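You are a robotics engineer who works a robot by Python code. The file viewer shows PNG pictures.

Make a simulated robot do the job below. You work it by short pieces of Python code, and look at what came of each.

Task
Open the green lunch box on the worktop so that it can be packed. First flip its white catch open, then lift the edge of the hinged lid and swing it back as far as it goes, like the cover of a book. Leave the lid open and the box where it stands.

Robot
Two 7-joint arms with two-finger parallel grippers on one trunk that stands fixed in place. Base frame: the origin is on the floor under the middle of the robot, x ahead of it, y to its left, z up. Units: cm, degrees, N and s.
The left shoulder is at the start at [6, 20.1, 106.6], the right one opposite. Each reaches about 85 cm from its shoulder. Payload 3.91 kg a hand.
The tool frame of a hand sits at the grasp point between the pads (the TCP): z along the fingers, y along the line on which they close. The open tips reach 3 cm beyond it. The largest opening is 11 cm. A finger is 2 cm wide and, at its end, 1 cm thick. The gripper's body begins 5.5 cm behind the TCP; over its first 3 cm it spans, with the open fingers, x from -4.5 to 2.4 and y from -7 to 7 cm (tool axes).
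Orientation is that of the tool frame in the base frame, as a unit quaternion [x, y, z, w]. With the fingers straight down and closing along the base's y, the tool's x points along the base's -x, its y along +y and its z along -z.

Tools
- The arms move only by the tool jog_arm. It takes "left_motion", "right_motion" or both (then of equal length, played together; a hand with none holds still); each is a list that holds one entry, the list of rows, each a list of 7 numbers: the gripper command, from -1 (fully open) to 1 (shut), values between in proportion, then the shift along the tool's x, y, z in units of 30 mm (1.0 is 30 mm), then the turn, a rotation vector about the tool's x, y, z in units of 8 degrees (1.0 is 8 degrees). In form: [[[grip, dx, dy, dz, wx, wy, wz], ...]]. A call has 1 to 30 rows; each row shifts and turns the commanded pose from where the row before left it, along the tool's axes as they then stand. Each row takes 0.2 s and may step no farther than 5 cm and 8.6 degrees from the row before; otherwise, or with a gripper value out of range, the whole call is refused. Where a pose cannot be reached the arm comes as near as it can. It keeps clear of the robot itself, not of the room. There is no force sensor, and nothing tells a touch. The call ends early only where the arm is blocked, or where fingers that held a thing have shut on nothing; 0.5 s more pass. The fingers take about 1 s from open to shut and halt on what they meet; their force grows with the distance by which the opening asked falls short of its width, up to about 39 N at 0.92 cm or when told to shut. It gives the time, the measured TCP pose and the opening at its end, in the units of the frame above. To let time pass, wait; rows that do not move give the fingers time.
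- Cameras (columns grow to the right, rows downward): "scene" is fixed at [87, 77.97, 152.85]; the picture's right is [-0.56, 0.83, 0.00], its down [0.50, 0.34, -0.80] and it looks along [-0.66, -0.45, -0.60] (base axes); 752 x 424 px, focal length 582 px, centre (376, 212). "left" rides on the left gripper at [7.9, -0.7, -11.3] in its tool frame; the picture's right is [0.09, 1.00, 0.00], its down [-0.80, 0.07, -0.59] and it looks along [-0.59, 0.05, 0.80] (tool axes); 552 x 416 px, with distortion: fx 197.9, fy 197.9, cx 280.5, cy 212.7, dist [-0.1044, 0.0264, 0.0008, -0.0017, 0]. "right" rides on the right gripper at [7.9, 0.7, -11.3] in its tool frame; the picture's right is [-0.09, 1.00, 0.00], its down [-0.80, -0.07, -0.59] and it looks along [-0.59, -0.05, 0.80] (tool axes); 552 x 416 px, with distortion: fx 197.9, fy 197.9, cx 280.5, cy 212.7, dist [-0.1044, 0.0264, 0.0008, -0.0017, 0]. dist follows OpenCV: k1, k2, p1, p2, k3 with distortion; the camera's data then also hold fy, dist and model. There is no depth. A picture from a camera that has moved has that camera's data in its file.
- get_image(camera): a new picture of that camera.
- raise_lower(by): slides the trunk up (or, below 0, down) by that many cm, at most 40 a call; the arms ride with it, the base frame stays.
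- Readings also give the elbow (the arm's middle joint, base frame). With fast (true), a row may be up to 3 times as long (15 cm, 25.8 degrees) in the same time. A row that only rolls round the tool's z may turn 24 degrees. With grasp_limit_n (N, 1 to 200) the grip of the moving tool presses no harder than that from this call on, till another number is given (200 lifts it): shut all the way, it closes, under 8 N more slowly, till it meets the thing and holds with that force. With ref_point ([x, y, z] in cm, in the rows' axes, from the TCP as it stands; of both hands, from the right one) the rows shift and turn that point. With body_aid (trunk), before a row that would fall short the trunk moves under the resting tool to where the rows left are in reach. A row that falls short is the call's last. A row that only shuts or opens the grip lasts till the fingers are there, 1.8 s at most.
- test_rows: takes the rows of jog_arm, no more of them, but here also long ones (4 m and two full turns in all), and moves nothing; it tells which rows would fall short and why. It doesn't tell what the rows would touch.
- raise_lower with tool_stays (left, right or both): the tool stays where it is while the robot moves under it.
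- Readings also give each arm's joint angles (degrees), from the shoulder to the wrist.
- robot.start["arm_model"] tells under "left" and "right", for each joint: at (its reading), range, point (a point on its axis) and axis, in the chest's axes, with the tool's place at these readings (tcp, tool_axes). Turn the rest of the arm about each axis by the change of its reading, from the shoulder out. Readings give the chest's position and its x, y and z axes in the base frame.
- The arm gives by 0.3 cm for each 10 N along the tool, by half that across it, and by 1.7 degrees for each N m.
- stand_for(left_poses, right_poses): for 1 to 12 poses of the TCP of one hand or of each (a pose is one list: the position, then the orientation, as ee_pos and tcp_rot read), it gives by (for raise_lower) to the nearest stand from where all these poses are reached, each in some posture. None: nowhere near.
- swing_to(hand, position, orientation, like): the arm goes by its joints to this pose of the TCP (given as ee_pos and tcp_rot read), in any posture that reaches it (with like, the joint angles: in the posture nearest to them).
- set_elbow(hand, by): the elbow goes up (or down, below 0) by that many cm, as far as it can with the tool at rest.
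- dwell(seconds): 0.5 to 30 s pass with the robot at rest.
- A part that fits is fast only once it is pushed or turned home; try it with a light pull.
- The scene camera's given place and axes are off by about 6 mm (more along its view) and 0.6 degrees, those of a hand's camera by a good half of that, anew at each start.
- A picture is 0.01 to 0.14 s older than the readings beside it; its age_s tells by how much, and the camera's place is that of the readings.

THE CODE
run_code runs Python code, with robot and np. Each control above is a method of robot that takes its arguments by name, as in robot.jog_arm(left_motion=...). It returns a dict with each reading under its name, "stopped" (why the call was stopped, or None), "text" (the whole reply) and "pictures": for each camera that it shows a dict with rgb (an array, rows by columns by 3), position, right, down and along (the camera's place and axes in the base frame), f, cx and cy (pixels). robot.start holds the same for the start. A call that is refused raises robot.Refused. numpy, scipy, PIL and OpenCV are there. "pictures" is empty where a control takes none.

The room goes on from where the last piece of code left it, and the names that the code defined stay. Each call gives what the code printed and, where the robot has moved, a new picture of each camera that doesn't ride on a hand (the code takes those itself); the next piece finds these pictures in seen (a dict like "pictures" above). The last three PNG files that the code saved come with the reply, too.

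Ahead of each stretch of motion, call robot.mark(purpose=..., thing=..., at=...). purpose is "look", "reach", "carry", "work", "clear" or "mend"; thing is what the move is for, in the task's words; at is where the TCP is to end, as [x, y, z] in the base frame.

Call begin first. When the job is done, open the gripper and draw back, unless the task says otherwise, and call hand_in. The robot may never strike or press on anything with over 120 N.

Request:
begin()

```text
The code runs in /workdir/runs/start0.
clock: 0.0
left_ee_pos: [32.76, 35.95, 118.33]
left_tcp_rot: [0.0, 1.0, 0.0, -0.001]
left_opening: 11.01
left_joint angles: [9.3, -7.3, 1.2, 93.2, -19.7, 91.1, -9.0]
left_elbow: [2.13, 31.06, 138.48]
right_ee_pos: [37.44, 4.41, 117.9]
right_tcp_rot: [0.0, 1.0, 0.0, -0.002]
right_opening: 11.0
right_joint angles: [-43.1, 28.5, 6.3, 76.8, -16.0, 90.3, 51.2]
right_elbow: [17.68, -20.31, 138.17]
trunk travel left (down, up): [-51.0, 8.0]
chest position: [0.16, 0.12, 106.65]
chest axes: [[1.0, -0.0002, -0.0012], [0.0002, 1.0, -0.0009], [0.0012, 0.0009, 1.0]]
at 0 s; pictures: scene
```

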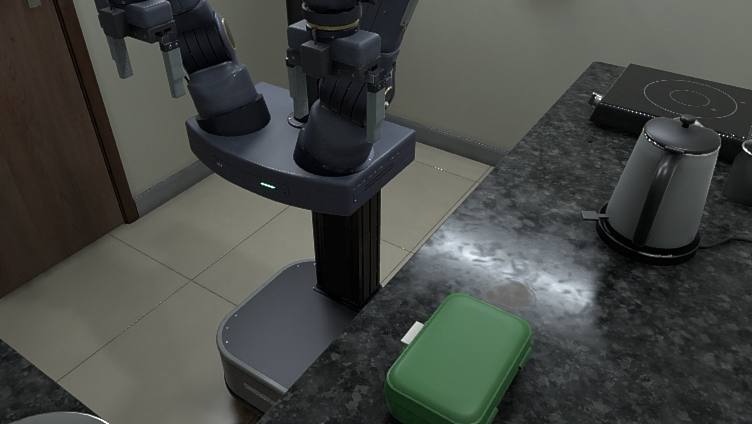

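```python
from PIL import Image
import json
print(robot.start.keys())
print(robot.start['arm_model'])
pics={}
for c in ['scene','left','right']:
    r=robot.get_image(camera=c)
    p=r['pictures'][c]; pics[c]=p
    print(c,{k:v for k,v in p.items() if k!='rgb'})
    im=Image.fromarray(p['rgb']); 
    if c=='scene':
        im=im.crop((340,260,580,424)).resize((1200,820),Image.LANCZOS)
    else: im=im.resize((1104,832),Image.LANCZOS)
    im.save(c+'.png')
```

```text
dict_keys(['stopped', 'text', 'clock', 'left_ee_pos', 'left_tcp_rot', 'left_opening', 'left_joint angles', 'left_elbow', 'right_ee_pos', 'right_tcp_rot', 'right_opening', 'right_joint angles', 'right_elbow', 'trunk travel left (down, up)', 'chest position', 'chest axes', 'pictures', 'arm_model'])
{'left': {'at': [9.34, -7.33, 1.22, 93.2, -19.69, 91.1, -9.04], 'range': [[-129.0, 129.0], [-84.0, 118.0], [-147.0, 147.0], [2.0, 152.0], [-164.0, 164.0], [-115.0, 115.0], [-172.0, 172.0]], 'point': [[5.89, 14.54, -15.08], [5.88, 20.05, 0.05], [4.59, 23.29, 9.57], [1.59, 30.86, 31.78], [11.45, 32.42, 31.99], [32.4, 35.75, 32.42], [32.4, 35.76, 25.42]], 'axis': [[-0.0011, 0.3421, 0.9397], [-0.162, 0.9272, -0.3377], [0.1269, -0.3198, -0.939], [-0.141, 0.9312, -0.3362], [-0.9874, -0.1569, -0.0204], [-0.157, 0.9876, 0.0007], [-0.001, -0.0009, 1.0]], 'slides': [False, False, False, False, False, False, False], 'tcp': [32.42, 35.77, 11.92], 'tool_axes': [[-1.0, 0.0002, -0.001], [0.0002, 1.0, 0.0009], [0.001, 0.0009, -1.0]]}, 'right': {'at': [-43.12, 28.51, 6.29, 76.82, -15.96, 90.34, 51.18], 'range': [[-129.0, 129.0], [-84.0, 118.0], [-147.0, 147.0], [2.0, 152.0], [-164.0, 164.0], [-115.0, 115.0], [-172.0, 172.0]], 'point': [[5.89, -14.7, -15.1], [5.88, -20.23, 0.01], [9.4, -20.19, 9.52], [17.62, -20.09, 31.71], [23.88, -12.31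, 31.78], [37.19, 4.21, 31.93], [37.19, 4.22, 24.93]], 'axis': [[0.0011, 0.3437, -0.9391], [-0.6839, 0.6854, 0.2501], [0.3473, 0.0044, 0.9377], [-0.75, 0.6016, 0.275], [0.6273, 0.7788, 0.0072], [-0.7788, 0.6273, 0.0001], [0.0007, 0.001, -1.0]], 'slides': [False, False, False, False, False, False, False], 'tcp': [37.2, 4.23, 11.43], 'tool_axes': [[-1.0, 0.0005, -0.0007], [0.0005, 1.0, 0.001], [0.0007, 0.001, -1.0]]}}
scene {'position': array([ 87.  ,  77.97, 152.85]), 'right': array([-0.5591,  0.8291,  0.    ]), 'down': array([ 0.4976,  0.3356, -0.7999]), 'along': array([-0.6632, -0.4472, -0.6002]), 'f': 582.5, 'cx': 376.0, 'cy': 212.0, 'age_s': 0.079}
left {'position': array([ 24.81,  35.43, 129.66]), 'right': array([-8.870e-02,  9.961e-01, -4.000e-04]), 'down': array([0.8018, 0.0717, 0.5934]), 'along': array([ 0.5911,  0.0523, -0.8049]), 'f': 197.9, 'cx': 280.5, 'cy': 212.7, 'fy': 197.9, 'dist': array([-0.1044,  0.0264,  0.0008, -0.0017,  0.    ]), 'model': 'radial', 'age_s': 0.036}
right {'position': array([ 29.74,   5.22, 129.31]), 'right': array([ 0.0891,  0.9961, -0.0016]), 'down': array([ 0.8025, -0.0709,  0.5925]), 'along': array([ 0.5901, -0.0541, -0.8056]), 'f': 197.9, 'cx': 280.5, 'cy': 212.7, 'fy': 197.9, 'dist': array([-0.1044,  0.0264,  0.0008, -0.0017,  0.    ]), 'model': 'radial', 'age_s': 0.054}
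at 0 s; pictures: scene.png, left.png, right.png
```

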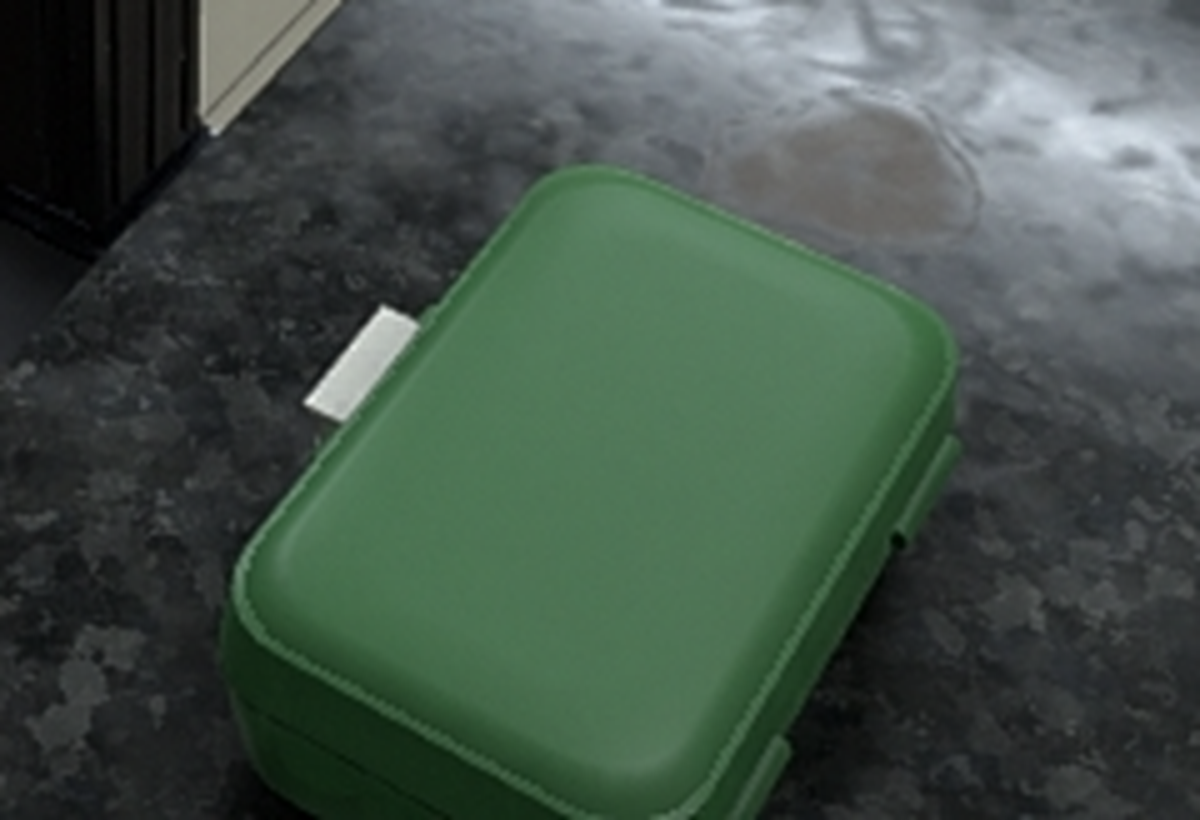

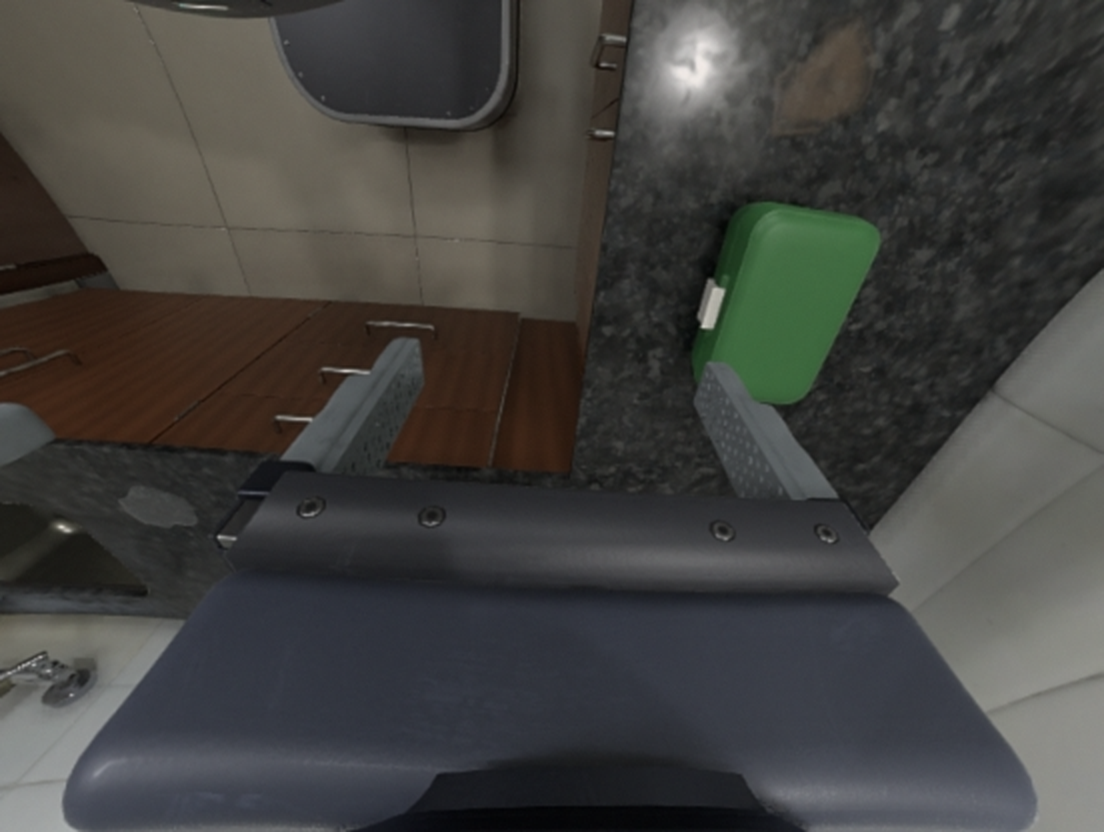

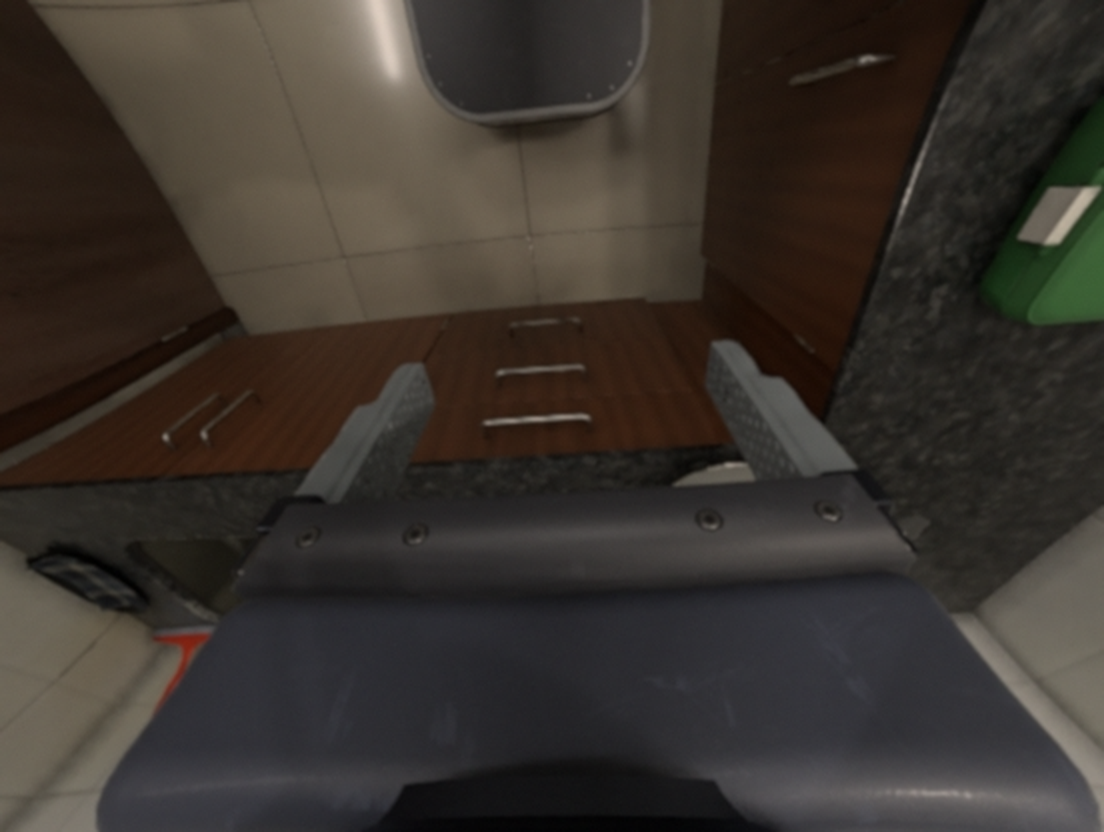

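```python
import cv2
from scipy.spatial.transform import Rotation as R
def ray(p,u,v):
    f=p['f'];fy=p.get('fy',f)
    if 'dist' in p and p['dist'] is not None:
        K=np.array([[f,0,p['cx']],[0,fy,p['cy']],[0,0,1]])
        xy=cv2.undistortPointsIter(np.array([[[u,v]]],float),K,np.array(p['dist'],float),None,None,(cv2.TERM_CRITERIA_COUNT|cv2.TERM_CRITERIA_EPS,100,1e-9))[0,0]
    else: xy=np.array([(u-p['cx'])/f,(v-p['cy'])/fy])
    d=xy[0]*np.array(p['right'])+xy[1]*np.array(p['down'])+np.array(p['along'])
    return np.array(p['position'],float),d/np.linalg.norm(d)
def proj(p,X):
    X=np.atleast_2d(X)-p['position']
    M=np.array([p['right'],p['down'],p['along']])
    c=X@M.T
    f=p['f'];fy=p.get('fy',f)
    K=np.array([[f,0,p['cx']],[0,fy,p['cy']],[0,0,1]])
    d=np.array(p.get('dist',np.zeros(5)),float)
    return cv2.projectPoints(c.astype(float),np.zeros(3),np.zeros(3),K,d)[0][:,0]
def onz(p,u,v,z):
    o,d=ray(p,u,v); return o+d*(z-o[2])/d[2]
def tri(*obs):
    A=np.zeros((3,3));b=np.zeros(3);L=[]
    for p,u,v in obs:
        o,d=ray(p,u,v);P=np.eye(3)-np.outer(d,d);A+=P;b+=P@o;L.append((P,o))
    X=np.linalg.solve(A,b)
    return X,[round(float(np.linalg.norm(P@(X-o))),2) for P,o in L]
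from PIL import ImageDraw
def zoom(p,box,name,s=8,gamma=1.0,pts=None,step=10):
    a=p['rgb'].astype(float)/255
    a=(a**gamma*255).astype(np.uint8)
    im=Image.fromarray(a).crop(box); im=im.resize((im.width*s,im.height*s),Image.BICUBIC)
    d=ImageDraw.Draw(im)
    for u in range((box[0]//step+1)*step,box[2],step):
        x=(u-box[0]+.5)*s; d.line([(x,0),(x,8)],fill='yellow'); d.text((x+2,8),str(u),fill='yellow')
    for v in range((box[1]//step+1)*step,box[3],step):
        y=(v-box[1]+.5)*s; d.line([(0,y),(8,y)],fill='yellow'); d.text((10,y-5),str(v),fill='yellow')
    if pts is not None:
        for (u,v) in pts:
            x=(u-box[0]+.5)*s;y=(v-box[1]+.5)*s; d.ellipse([x-2,y-2,x+2,y+2],outline='red')
    im.save(name)
np.set_printoptions(precision=2,suppress=True)
zoom(pics['scene'],(380,305,440,365),'a.png',s=14,gamma=.7)
zoom(pics['left'],(335,90,450,210),'b.png',s=8,gamma=.7)
zoom(pics['right'],(480,45,552,170),'c.png',s=8,gamma=.7)
```

```text
at 0 s; pictures: a.png, b.png, c.png
```

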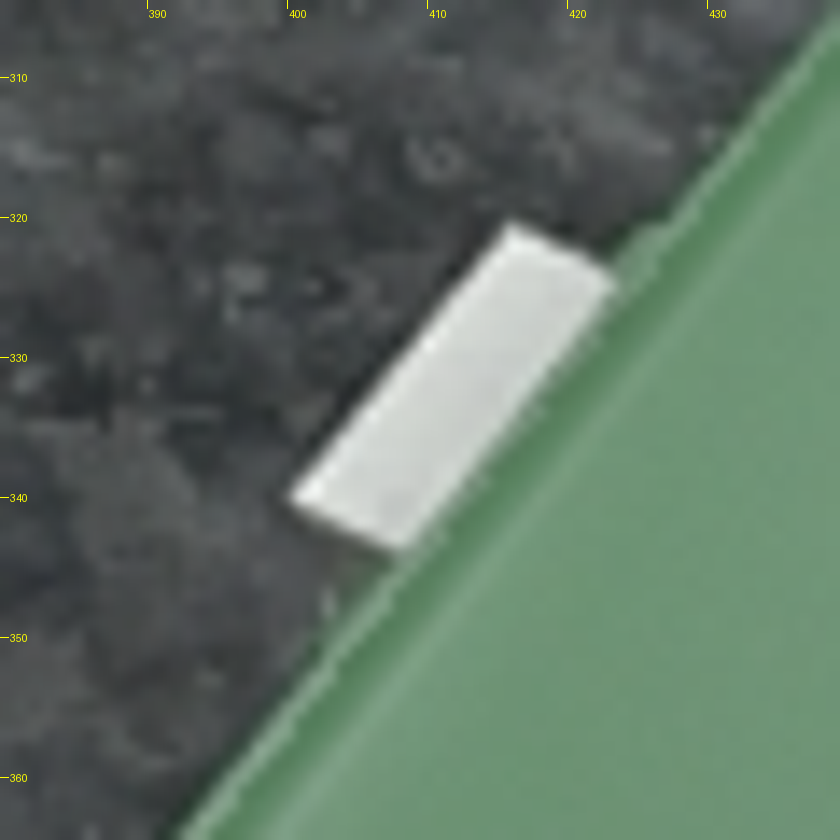

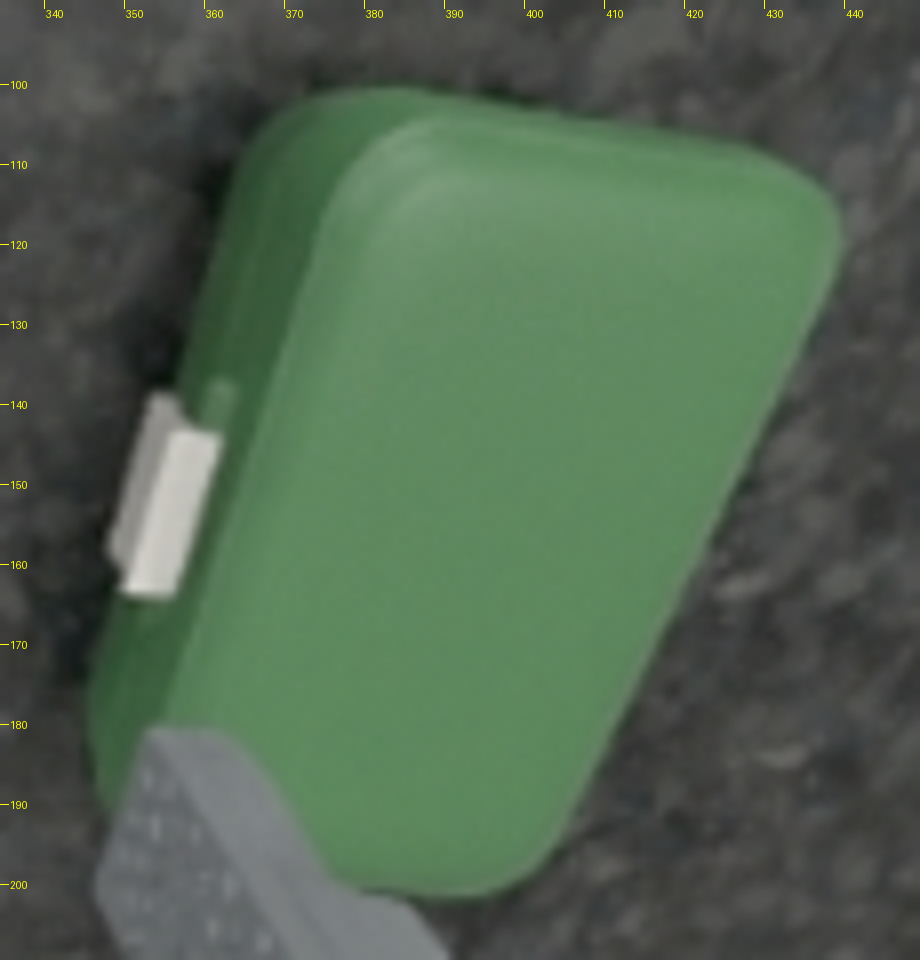

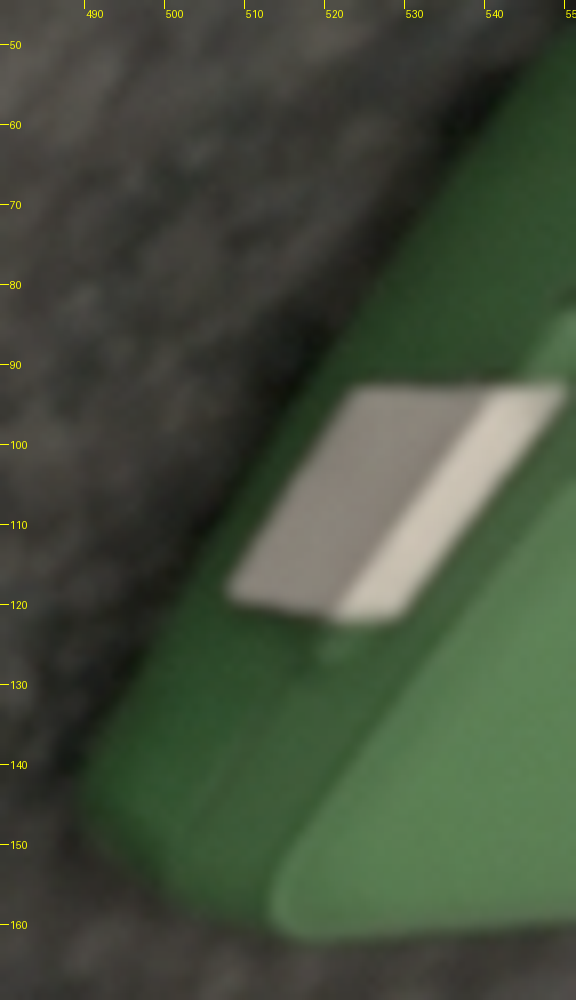

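```python
S,L,Rr=pics['scene'],pics['left'],pics['right']
print('top outer near(-x)',tri((S,416,320.3),(L,355.8,143),(Rr,540.8,93)))
print('top outer far(+x)',tri((S,400,340),(L,349.5,163.4),(Rr,520.8,121.7)))
print('top inner near',tri((S,423.5,324.5),(L,362.2,143.6),(Rr,550.5,92.5)))
print('top inner far',tri((S,408,344),(L,356,164.2),(Rr,529.5,121.5)))
print('bot near',tri((L,353.4,138.5),(Rr,523.6,92.6)))
print('bot far',tri((L,347.7,158),(Rr,507.3,119)))
for a,b in [((416,320.3),(355.8,143)),((400,340),(349.5,163.4))]:
    print(tri((S,*a),(L,*b)))
zoom(S,(375,280,545,424),'a.png',s=7,gamma=.6)
zoom(S,(0,0,752,424),'b.png',s=2,gamma=.6,step=50)
```

```text
top outer near(-x) (array([35.53, 51.14, 90.62]), [0.88, 0.63, 0.42])
top outer far(+x) (array([39.96, 51.16, 90.59]), [0.81, 0.63, 0.45])
top inner near (array([35.59, 52.47, 90.67]), [0.93, 0.73, 0.47])
top inner far (array([40.  , 52.53, 90.74]), [0.86, 0.71, 0.48])
bot near (array([35.12, 51.8 , 87.89]), [0.33, 0.33])
bot far (array([39.57, 51.78, 87.87]), [0.4, 0.4])
(array([35.48, 51.01, 90.13]), [0.7, 0.7])
(array([39.89, 51.  , 90.07]), [0.64, 0.64])
at 0 s; pictures: a.png, b.png
```

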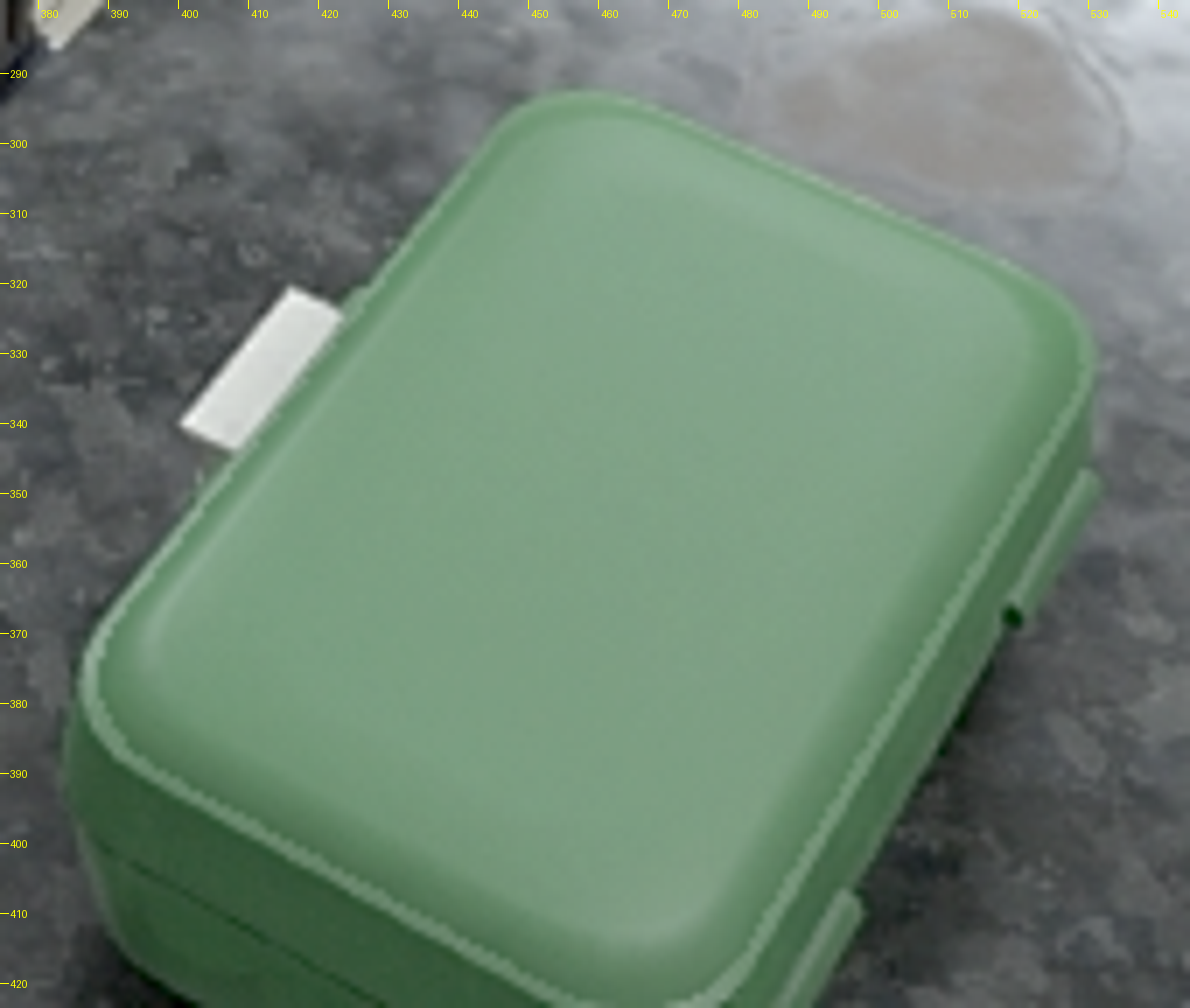

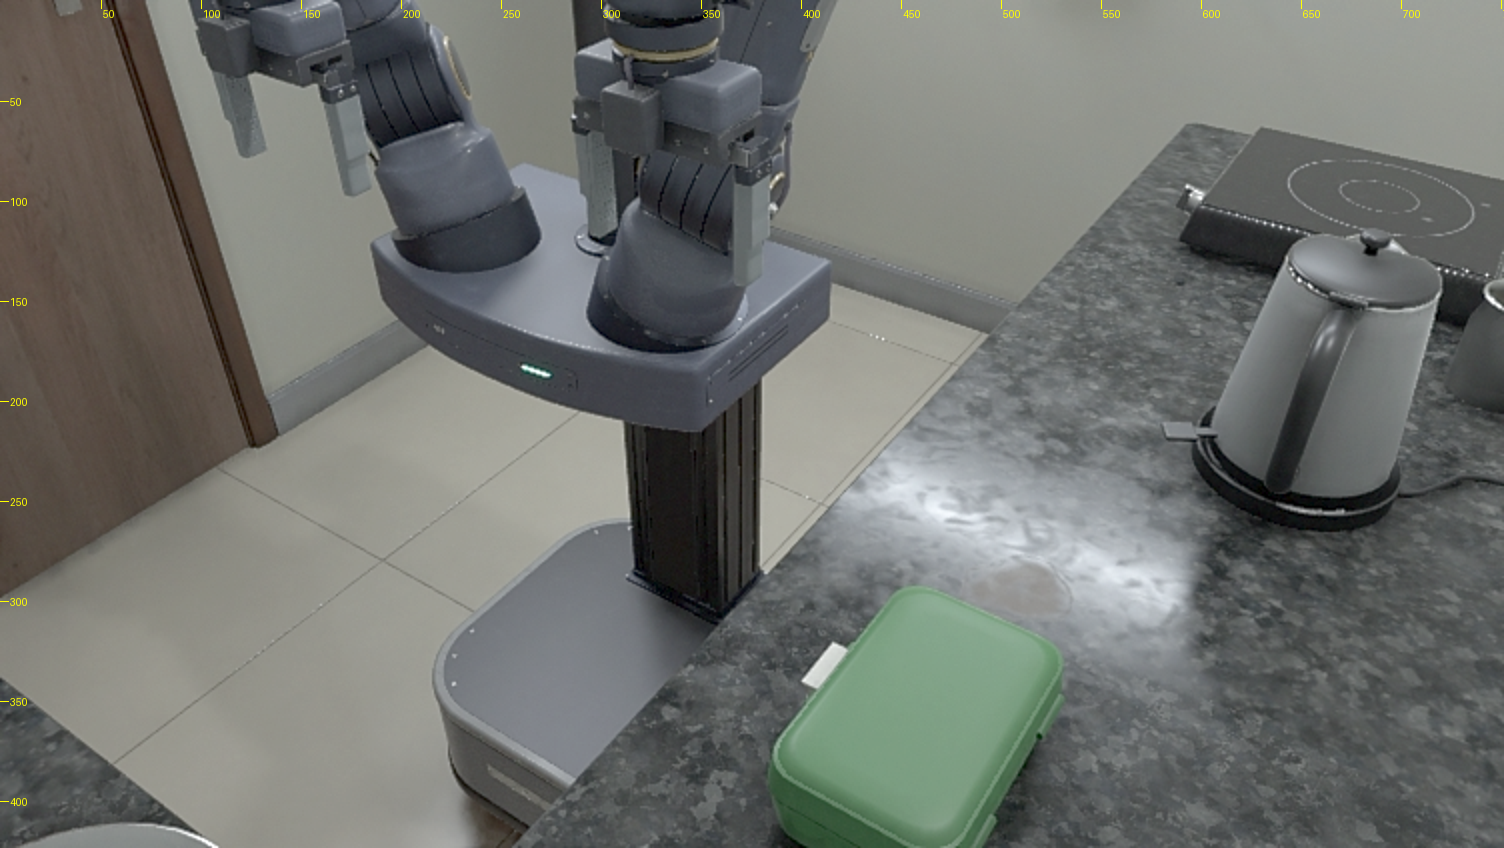

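```python
print(tri((L,355.8,143),(Rr,540.8,93)),tri((L,349.5,163.4),(Rr,520.8,121.7)))
def ortho(p,z,x0=10,x1=65,y0=35,y1=90,res=0.1):
    xs=np.arange(x0,x1,res);ys=np.arange(y0,y1,res)
    X,Y=np.meshgrid(xs,ys,indexing='ij')
    P=np.stack([X.ravel(),Y.ravel(),np.full(X.size,z)],1)
    uv=proj(p,P).reshape(X.shape+(2,)).astype(np.float32)
    return cv2.remap(p['rgb'],uv[...,0],uv[...,1],cv2.INTER_CUBIC)
def hp(a):
    g=cv2.cvtColor(a,cv2.COLOR_RGB2GRAY).astype(np.float32)
    return cv2.GaussianBlur(g,(0,0),2)-cv2.GaussianBlur(g,(0,0),10)
for z in [83,84,85,86,87]:
    a=hp(ortho(S,z));b=hp(ortho(L,z))
    out=[]
    for (x,y) in [(40,45),(28,46),(28,76),(20,72)]:
        i=int((x-10)*10);j=int((y-35)*10)
        t=b[i-35:i+35,j-35:j+35]; w=a[i-85:i+85,j-85:j+85]
        m=cv2.matchTemplate(w,t,cv2.TM_CCOEFF_NORMED);k=np.unravel_index(m.argmax(),m.shape)
        out.append(((k[0]-50)/10,(k[1]-50)/10,round(float(m.max()),2)))
    print(z,np.array(out).tolist())
g=lambda a:((a/255.)**.6*255).astype(np.uint8)
Image.fromarray(g(np.hstack([ortho(S,85),ortho(L,85),ortho(Rr,85)]))).save('a.png')
Image.fromarray(g(np.hstack([ortho(S,92),ortho(L,92),ortho(Rr,92)]))).save('b.png')
```

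```text
(array([35.19, 51.38, 90.84]), [0.29, 0.29]) (array([39.6 , 51.31, 90.89]), [0.36, 0.36])
83 [[-0.4, -2.0, 0.94], [-0.3, -2.1, 0.72], [-0.2, -2.5, 0.66], [0.0, -2.6, 0.76]]
84 [[0.6, -1.2, 0.95], [0.6, -1.5, 0.64], [0.8, -1.6, 0.84], [0.8, -1.7, 0.79]]
85 [[1.6, -0.5, 0.95], [1.5, -0.9, 0.49], [1.7, -0.7, 0.86], [1.7, -0.8, 0.81]]
86 [[2.6, 0.2, 0.95], [2.4, -0.1, 0.39], [2.5, 0.2, 0.8], [2.5, 0.1, 0.83]]
87 [[3.6, 0.9, 0.95], [-1.2, 3.3, 0.37], [3.4, 1.2, 0.74], [3.4, 1.1, 0.86]]
at 0 s; pictures: a.png, b.png
```

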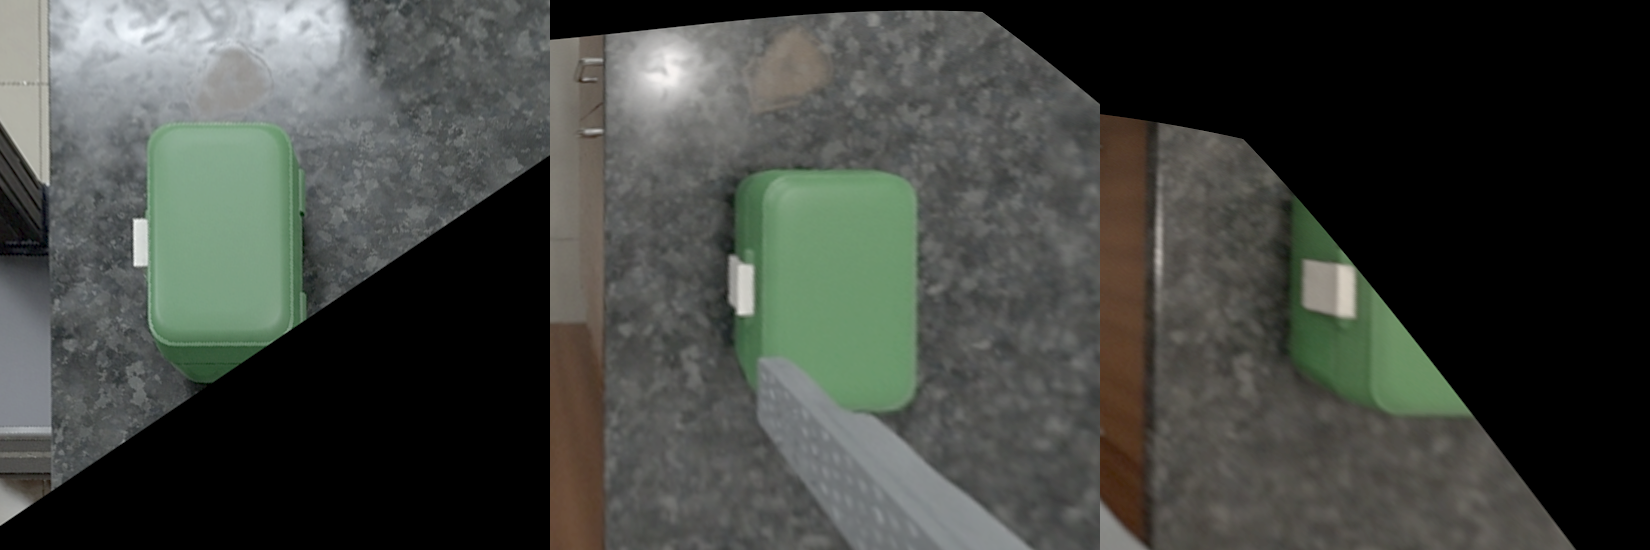

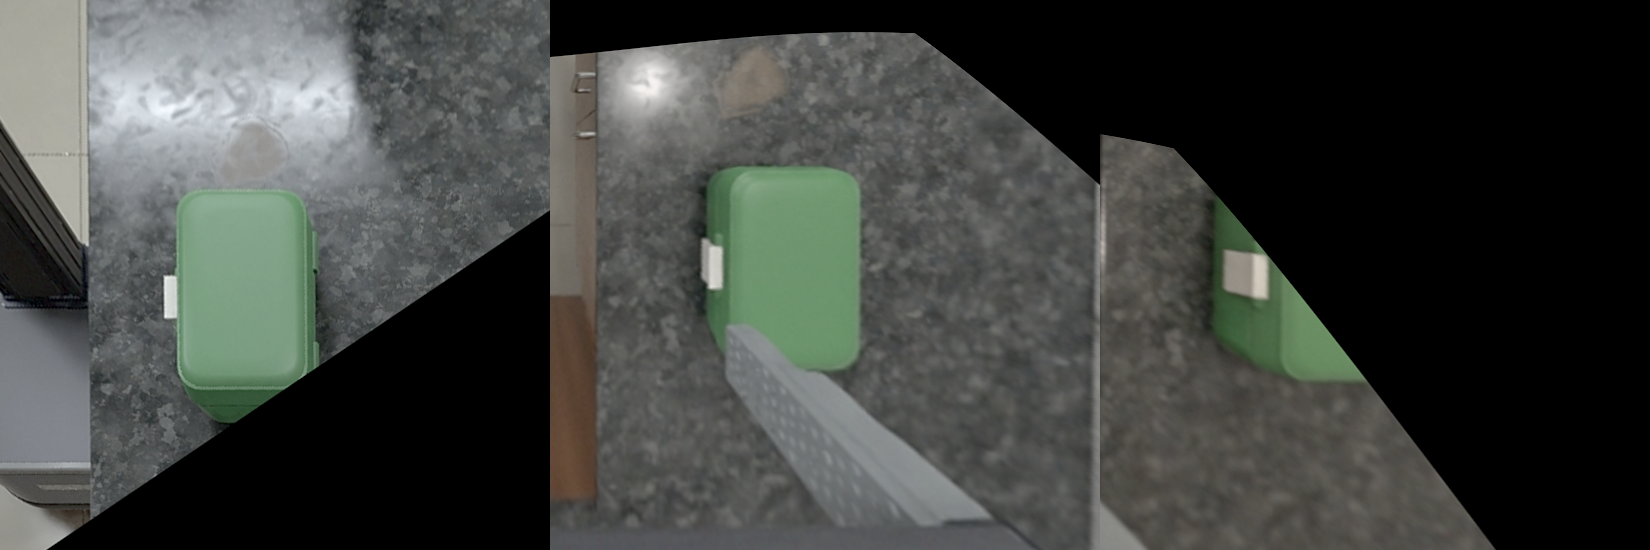

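```python
def Rt(tilt,yaw=0,flip=False):
    t=np.radians(tilt)
    z=np.array([0,np.sin(t),-np.cos(t)]);x=np.array([0,-np.cos(t),-np.sin(t)])
    if flip:x=-x
    return R.from_euler('z',yaw,degrees=True)*R.from_matrix(np.stack([x,np.cross(z,x),z],1))
def G(op): return float(np.clip(1-2*op/11.0,-1,1))
state=dict(p=np.array(robot.start['left_ee_pos'],float),r=R.from_quat(robot.start['left_tcp_rot']),g=-1.0)
def rows_from(poses,p=None,r=None):
    p=state['p'] if p is None else p; r=state['r'] if r is None else r
    rows=[]
    for (pp,rr,g) in poses:
        d=r.inv().apply(np.array(pp)-p)/3; w=np.degrees((r.inv()*rr).as_rotvec())/8
        rows.append([float(g),*map(float,d),*map(float,w)]);p=np.array(pp,float);r=rr
    return rows
def seg(p0,r0,g0,p1,r1,g1,n,ease=True):
    out=[];w=(r0.inv()*r1).as_rotvec()
    for i in range(1,n+1):
        s=i/n
        if ease:s=0.5*s+0.5*(3*s*s-2*s**3)
        out.append((np.array(p0)+(np.array(p1)-np.array(p0))*s,r0*R.from_rotvec(w*s),g0+(g1-g0)*s))
    return out
for flip in [False,True]:
    ps=[([37.4,45.5,98],Rt(30,0,flip),-.5),([37.4,49.5,92],Rt(30,0,flip),-.5),([37.4,46,89],Rt(70,0,flip),-.5),([37.4,50,91],Rt(70,0,flip),-.5),([37.4,54,101],Rt(60,0,flip),-.5),([37.4,64,105],Rt(30,0,flip),-.5),([37.4,74,101],Rt(0,0,flip),-.5),([37.4,79,93],Rt(0,0,flip),-.5),([37.4,80,93],Rt(-20,0,flip),-.5)]
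    print(robot.test_rows(left_motion=[rows_from(ps)])['text'])
```

```text
left hand would fall short: row 8, 9 (row 8: joint 4 at its end (1 is at the shoulder); short by 5.4 cm and 0.0 degrees; no clear posture reaches the last pose from here; with body_aid the robot looks for a place from which the rows are in reach)
left hand would fall short: row 8, 9 (row 8: joint 4 at its end (1 is at the shoulder); short by 5.4 cm and 0.0 degrees; no clear posture reaches the last pose from here; with body_aid the robot looks for a place from which the rows are in reach)
at 0 s; pictures: scene
```

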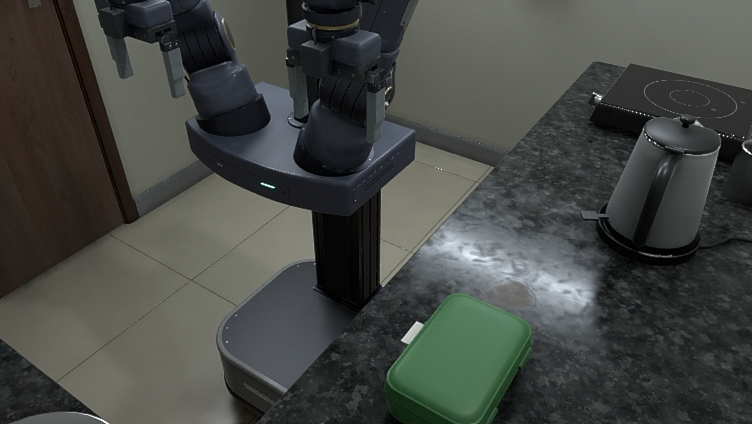

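```python
log=[]
def go(poses,**kw):
    rows=rows_from(poses)
    r=robot.jog_arm(left_motion=[rows],**kw)
    state['p'],state['r'],state['g']=np.array(poses[-1][0],float),poses[-1][1],poses[-1][2]
    pm=np.array(r['left_ee_pos']);rm=R.from_quat(r['left_tcp_rot'])
    print('stopped',r['stopped'],'pos',pm,'err',pm-state['p'],'rot err',np.degrees((rm*state['r'].inv()).as_rotvec()),'open',r['left_opening'],'joints',r['left_joint angles'],'elbow',r['left_elbow'],'t',r['clock'])
    state['last']=r
    return r
views=[]
def snap(name='l.png',gamma=.7):
    r=robot.get_image(camera='left');p=r['pictures']['left'];views.append(p)
    zoom(p,(0,0,552,416),name,s=2,gamma=gamma,step=50);return p
robot.mark(purpose='reach',thing='white catch of the lunch box',at=[37.4,45.5,98])
r=go(seg(state['p'],state['r'],-1,[37.4,45.5,98],Rt(30),G(8),14))
V1=snap()
```

```text
stopped None pos [37.25 45.44 98.04] err [-0.15 -0.06  0.04] rot err [0.08 0.04 0.18] open 7.99 joints [16.2, 13.9, -3.3, 113.4, -63.1, 53.4, 111.4] elbow [13.76, 33.71, 136.62] t 4.0
at 4 s; pictures: scene, l.png
```

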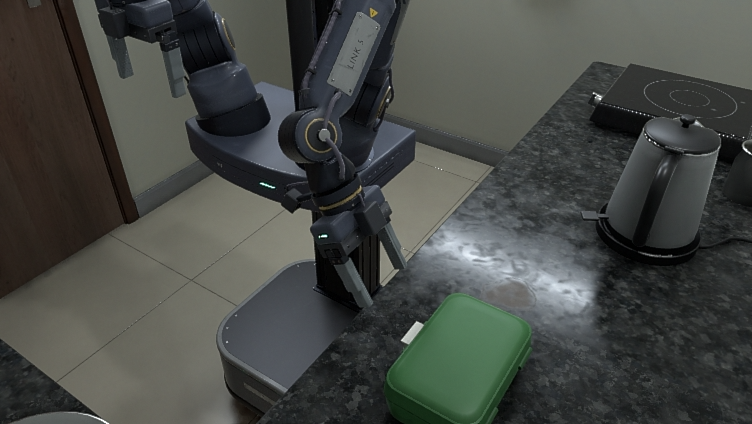

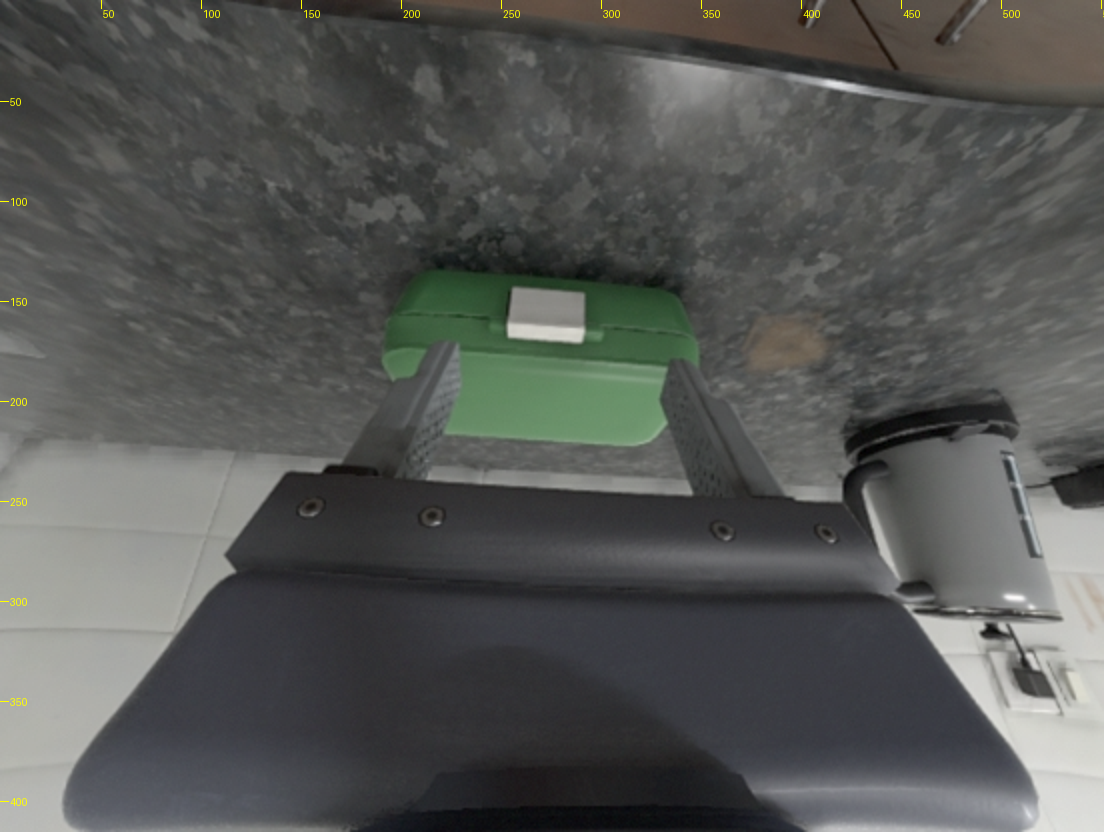

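```python
S1=seen['scene']
zoom(V1,(235,128,315,188),'a.png',s=14,gamma=.6)
zoom(V1,(180,120,360,235),'b.png',s=7,gamma=.6)
zoom(S1,(325,225,440,350),'c.png',s=8,gamma=.6)
```

```text
at 4 s; pictures: a.png, b.png, c.png
```

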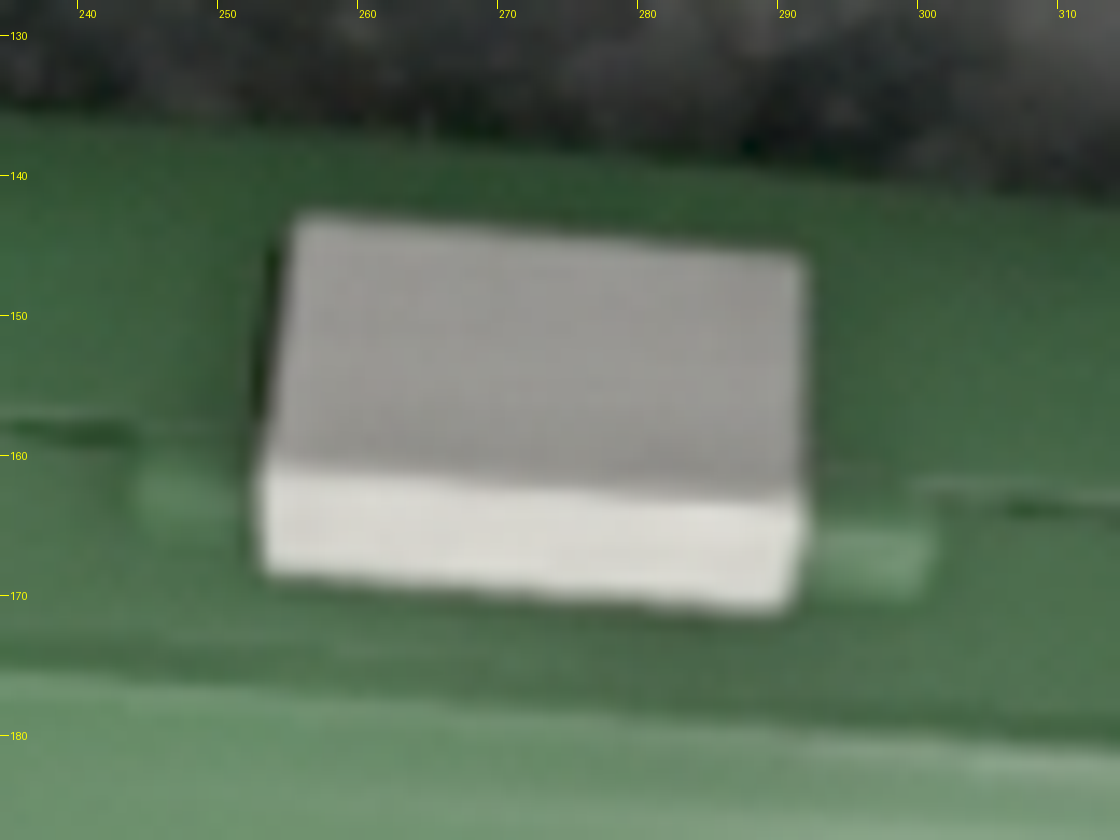

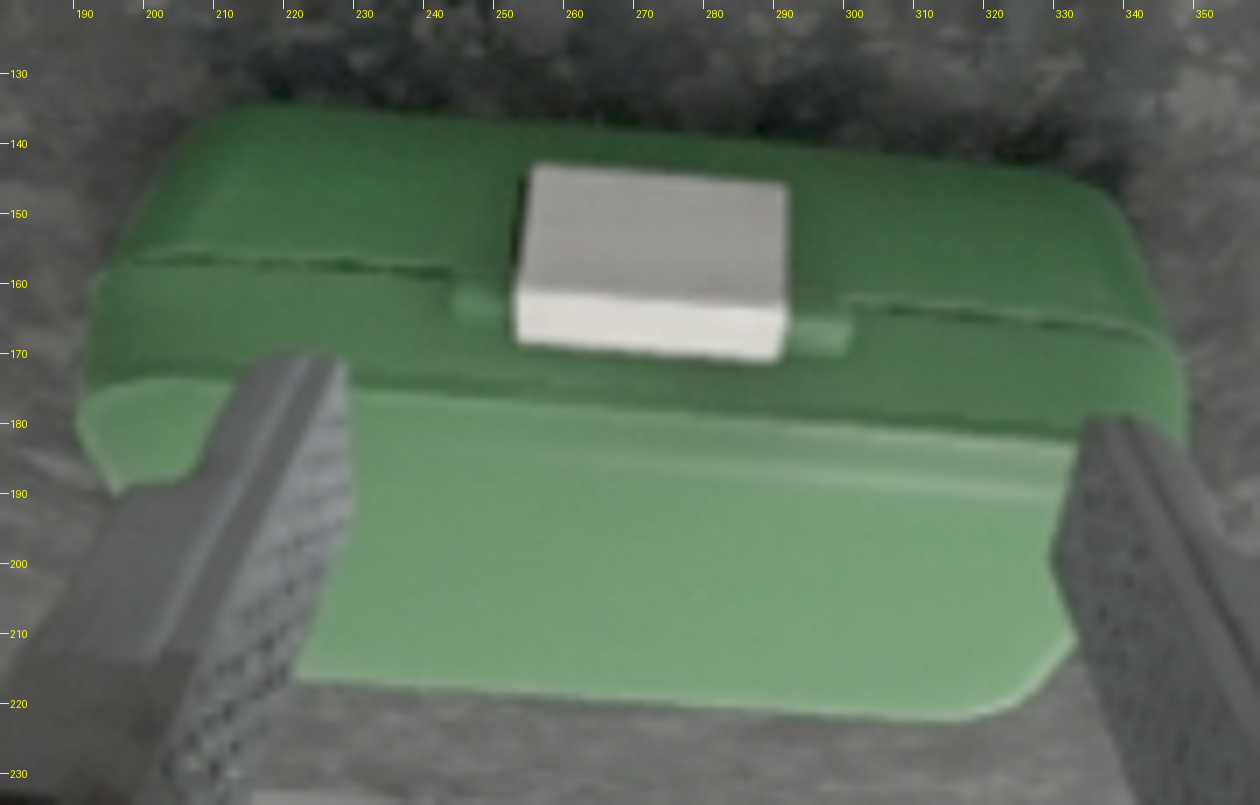

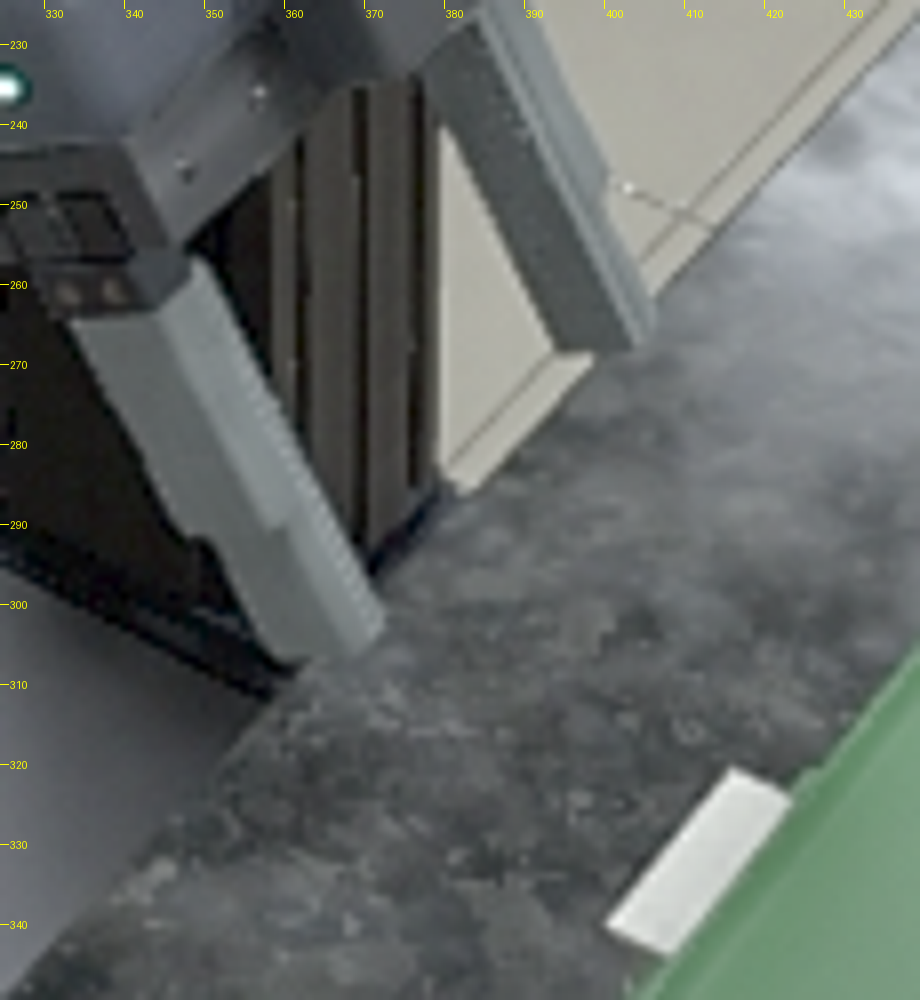

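```python
from scipy.optimize import least_squares
def adj(p,c):
    M=np.array([p['right'],p['down'],p['along']]).T
    U,_,Vt=np.linalg.svd(M);M=U@Vt
    q=dict(p);q['position']=np.array(p['position'])+M@c[:3]
    M2=M@R.from_rotvec(np.radians(c[3:6])).as_matrix()
    q['right'],q['down'],q['along']=M2.T
    return q
def matches(pa,pb,z=84.7,thr=.75,rad=25):
    A=ortho(pa,z);B=ortho(pb,z);a=hp(A);b=hp(B);out=[]
    def bad(P):
        P=P.astype(int)
        return ((P[...,1]-P[...,0]>12)&(P[...,1]-P[...,2]>12)).mean()>.002 or (P.sum(2)==0).any() or P.max()>200
    for i in range(50,500,25):
        for j in range(80,500,25):
            if bad(B[i-22:i+22,j-22:j+22]) or bad(A[i-22:i+22,j-22:j+22]):continue
            t=b[i-20:i+21,j-20:j+21];w=a[i-20-rad:i+21+rad,j-20-rad:j+21+rad]
            m=cv2.matchTemplate(w,t,cv2.TM_CCOEFF_NORMED);k=np.unravel_index(m.argmax(),m.shape)
            if m.max()<thr or min(k)==0 or max(k)==2*rad:continue
            sub=lambda l,c,r:0.5*(l-r)/(l-2*c+r)
            di=k[0]-rad+sub(*m[k[0]-1:k[0]+2,k[1]]);dj=k[1]-rad+sub(*m[k[0],k[1]-1:k[1]+2])
            out.append((proj(pa,[10+(i+di)/10,35+(j+dj)/10,z])[0],proj(pb,[10+i/10,35+j/10,z])[0],di,dj))
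    if not out:return []
    d=np.array([o[2:] for o in out]);md=np.median(d,0)
    return [o[:2] for o,dd in zip(out,d) if np.linalg.norm(dd-md)<7]
VW={'S':(S,0),'L':(L,1),'R':(Rr,2),'V1':(V1,1)}
MT={}
for a,b in [('S','L'),('S','V1'),('L','V1'),('S','R'),('V1','R')]:
    MT[a,b]=matches(VW[a][0],VW[b][0]);print(a,b,len(MT[a,b]))
PT={'tn':{'S':(416,320.3),'L':(355.8,143),'R':(540.8,93),'V1':(292,163.4)},
'tf':{'S':(400,340),'L':(349.5,163.4),'R':(520.8,121.7),'V1':(252.8,160.7)},
'in':{'L':(362.2,143.6),'R':(550.5,92.5),'V1':(290.6,171.4)},
'if':{'L':(356,164.2),'R':(529.5,121.5),'V1':(253.3,168.6)},
'bn':{'L':(353.4,138.5),'R':(523.6,92.6),'V1':(292,145.6)},
'bf':{'L':(347.7,158),'R':(507.3,119),'V1':(255.5,142.6)},
'lipn':{'L':(360.7,136.8),'R':(550,83.5),'V1':(301.5,165.4),'S':(425.6,320.3)},
'lipf':{'R':(518,127.5),'V1':(244,161.3)},
'lipn_in':{'L':(364.3,137.2),'V1':(300.3,170.3)},
}
p1=np.array(state['last']['left_ee_pos']);r1=R.from_quat(state['last']['left_tcp_rot'])
def tw(v,p=p1,r=r1):return p+r.apply(v)
for v in [(1,4,3),(-1,4,3),(1,-4,3),(-1,-4,3),(-1,-5,3),(1,-5,3)]:
    print(v,proj(V1,tw(v)),proj(S,tw(v)))
KN=[('S',tw((1,4,3)),(393.8,268.4)),('S',tw((-1,4,3)),(403.8,268)),('S',tw((-1,-4,3)),(373,302.3)),('S',tw((-1,-5,3)),(369,307.3)),('S',tw((1,-5,3)),(358.3,307.3))]
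def solve(KN,verbose=True):
    names=list(PT);vn=[k for k in VW if VW[k][1]==1]
    def cams(x):
        C={k:adj(p,x[6*i:6*i+6]) for k,(p,i) in VW.items()}
        o=19+3*len(names)
        for n,k in enumerate(vn):C[k]=adj(C[k],x[o+6*n:o+6*n+6])
        return C
    def f(x):
        C=cams(x);z=x[18];res=[]
        res+=list(x[:6]/np.array([.5,.5,.8,.5,.5,.5]))+list(x[6:18]/.3)
        res+=list(x[19+3*len(names):]/np.tile([.03]*3+[.08]*3,len(vn)))
        for (a,b),ms in MT.items():
            if not ms:continue
            X=np.array([onz(C[a],*ua,z) for ua,ub in ms])
            res+=list(((proj(C[b],X)-np.array([m[1] for m in ms]))/.6).ravel())
        for n,k in enumerate(names):
            for v,uv in PT[k].items():res+=list((proj(C[v],x[19+3*n:22+3*n])[0]-uv)/.5)
        for v,X,uv in KN:res+=list((proj(C[v],X)[0]-uv)/1.0)
        return np.array(res)
    x0=np.r_[np.zeros(18),84.7,np.concatenate([tri(*[(VW[v][0],*uv) for v,uv in PT[k].items()])[0] for k in names]),np.zeros(6*len(vn))]
    s=least_squares(f,x0,loss='soft_l1',diff_step=None,x_scale=1.0,max_nfev=25)
    x=s.x
    print('rms',np.sqrt(np.mean(s.fun**2)),'\n',x[:18].reshape(3,6),'z',x[18])
    for n,k in enumerate(names):print(k,x[19+3*n:22+3*n])
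    return x,cams(x)
x,C=solve([])
for v in [(1,4,3),(-1,4,3),(1,-4,3),(-1,-4,3),(-1,-5,3),(1,-5,3)]:
    print(v,proj(C['V1'],tw(v)),proj(C['S'],tw(v)))
for a,b in [((393.8,268.4),(334.7,178.8)),((403.8,268),(329.3,199)),((373,302.3),(230.3,190))]:
    X,e=tri((C['S'],*a),(C['V1'],*b));print(r1.inv().apply(X-p1),e)
```

```text
S L 51
S V1 20
L V1 55
S R 12
V1 R 56
(1, 4, 3) [[330.49 177.99]] [[400.78 272.97]]
(-1, 4, 3) [[325.18 198.88]] [[411.24 272.42]]
(1, -4, 3) [[230.03 169.89]] [[369.76 306.37]]
(-1, -4, 3) [[231.39 191.87]] [[380.39 306.36]]
(-1, -5, 3) [[219.52 191.04]] [[376.23 310.93]]
(1, -5, 3) [[217.31 169.02]] [[365.59 310.86]]
rms 0.5417875322377673 
 [[-0.06 -0.49 -0.98 -0.37  0.73  0.07]
 [-0.11  0.16  0.34 -0.43  0.04  0.31]
 [-0.04 -0.12  0.34 -0.27 -0.11 -0.28]] z 84.34619842458335
tn [35.74 51.61 90.11]
tf [40.19 51.57 90.15]
in [35.79 52.98 90.16]
if [40.21 52.99 90.24]
bn [35.72 52.18 86.94]
bf [40.2  52.07 87.04]
lipn [34.53 52.52 89.56]
lipf [42.05 55.73 87.02]
lipn_in [34.56 53.22 89.76]
(1, 4, 3) [[332.48 173.37]] [[393.54 271.7 ]]
(-1, 4, 3) [[327.01 194.91]] [[403.86 271.16]]
(1, -4, 3) [[229.73 165.53]] [[362.98 304.88]]
(-1, -4, 3) [[231.25 188.2 ]] [[373.47 304.88]]
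(-1, -5, 3) [[219.12 187.43]] [[369.38 309.42]]
(1, -5, 3) [[216.71 164.72]] [[358.87 309.34]]
[0.78 4.12 2.52] [0.01, 0.01]
[-1.12  4.14  2.56] [0.01, 0.01]
[-1.01 -3.96  2.65] [0.06, 0.06]
at 4 s; pictures: none, as the robot has not moved
```

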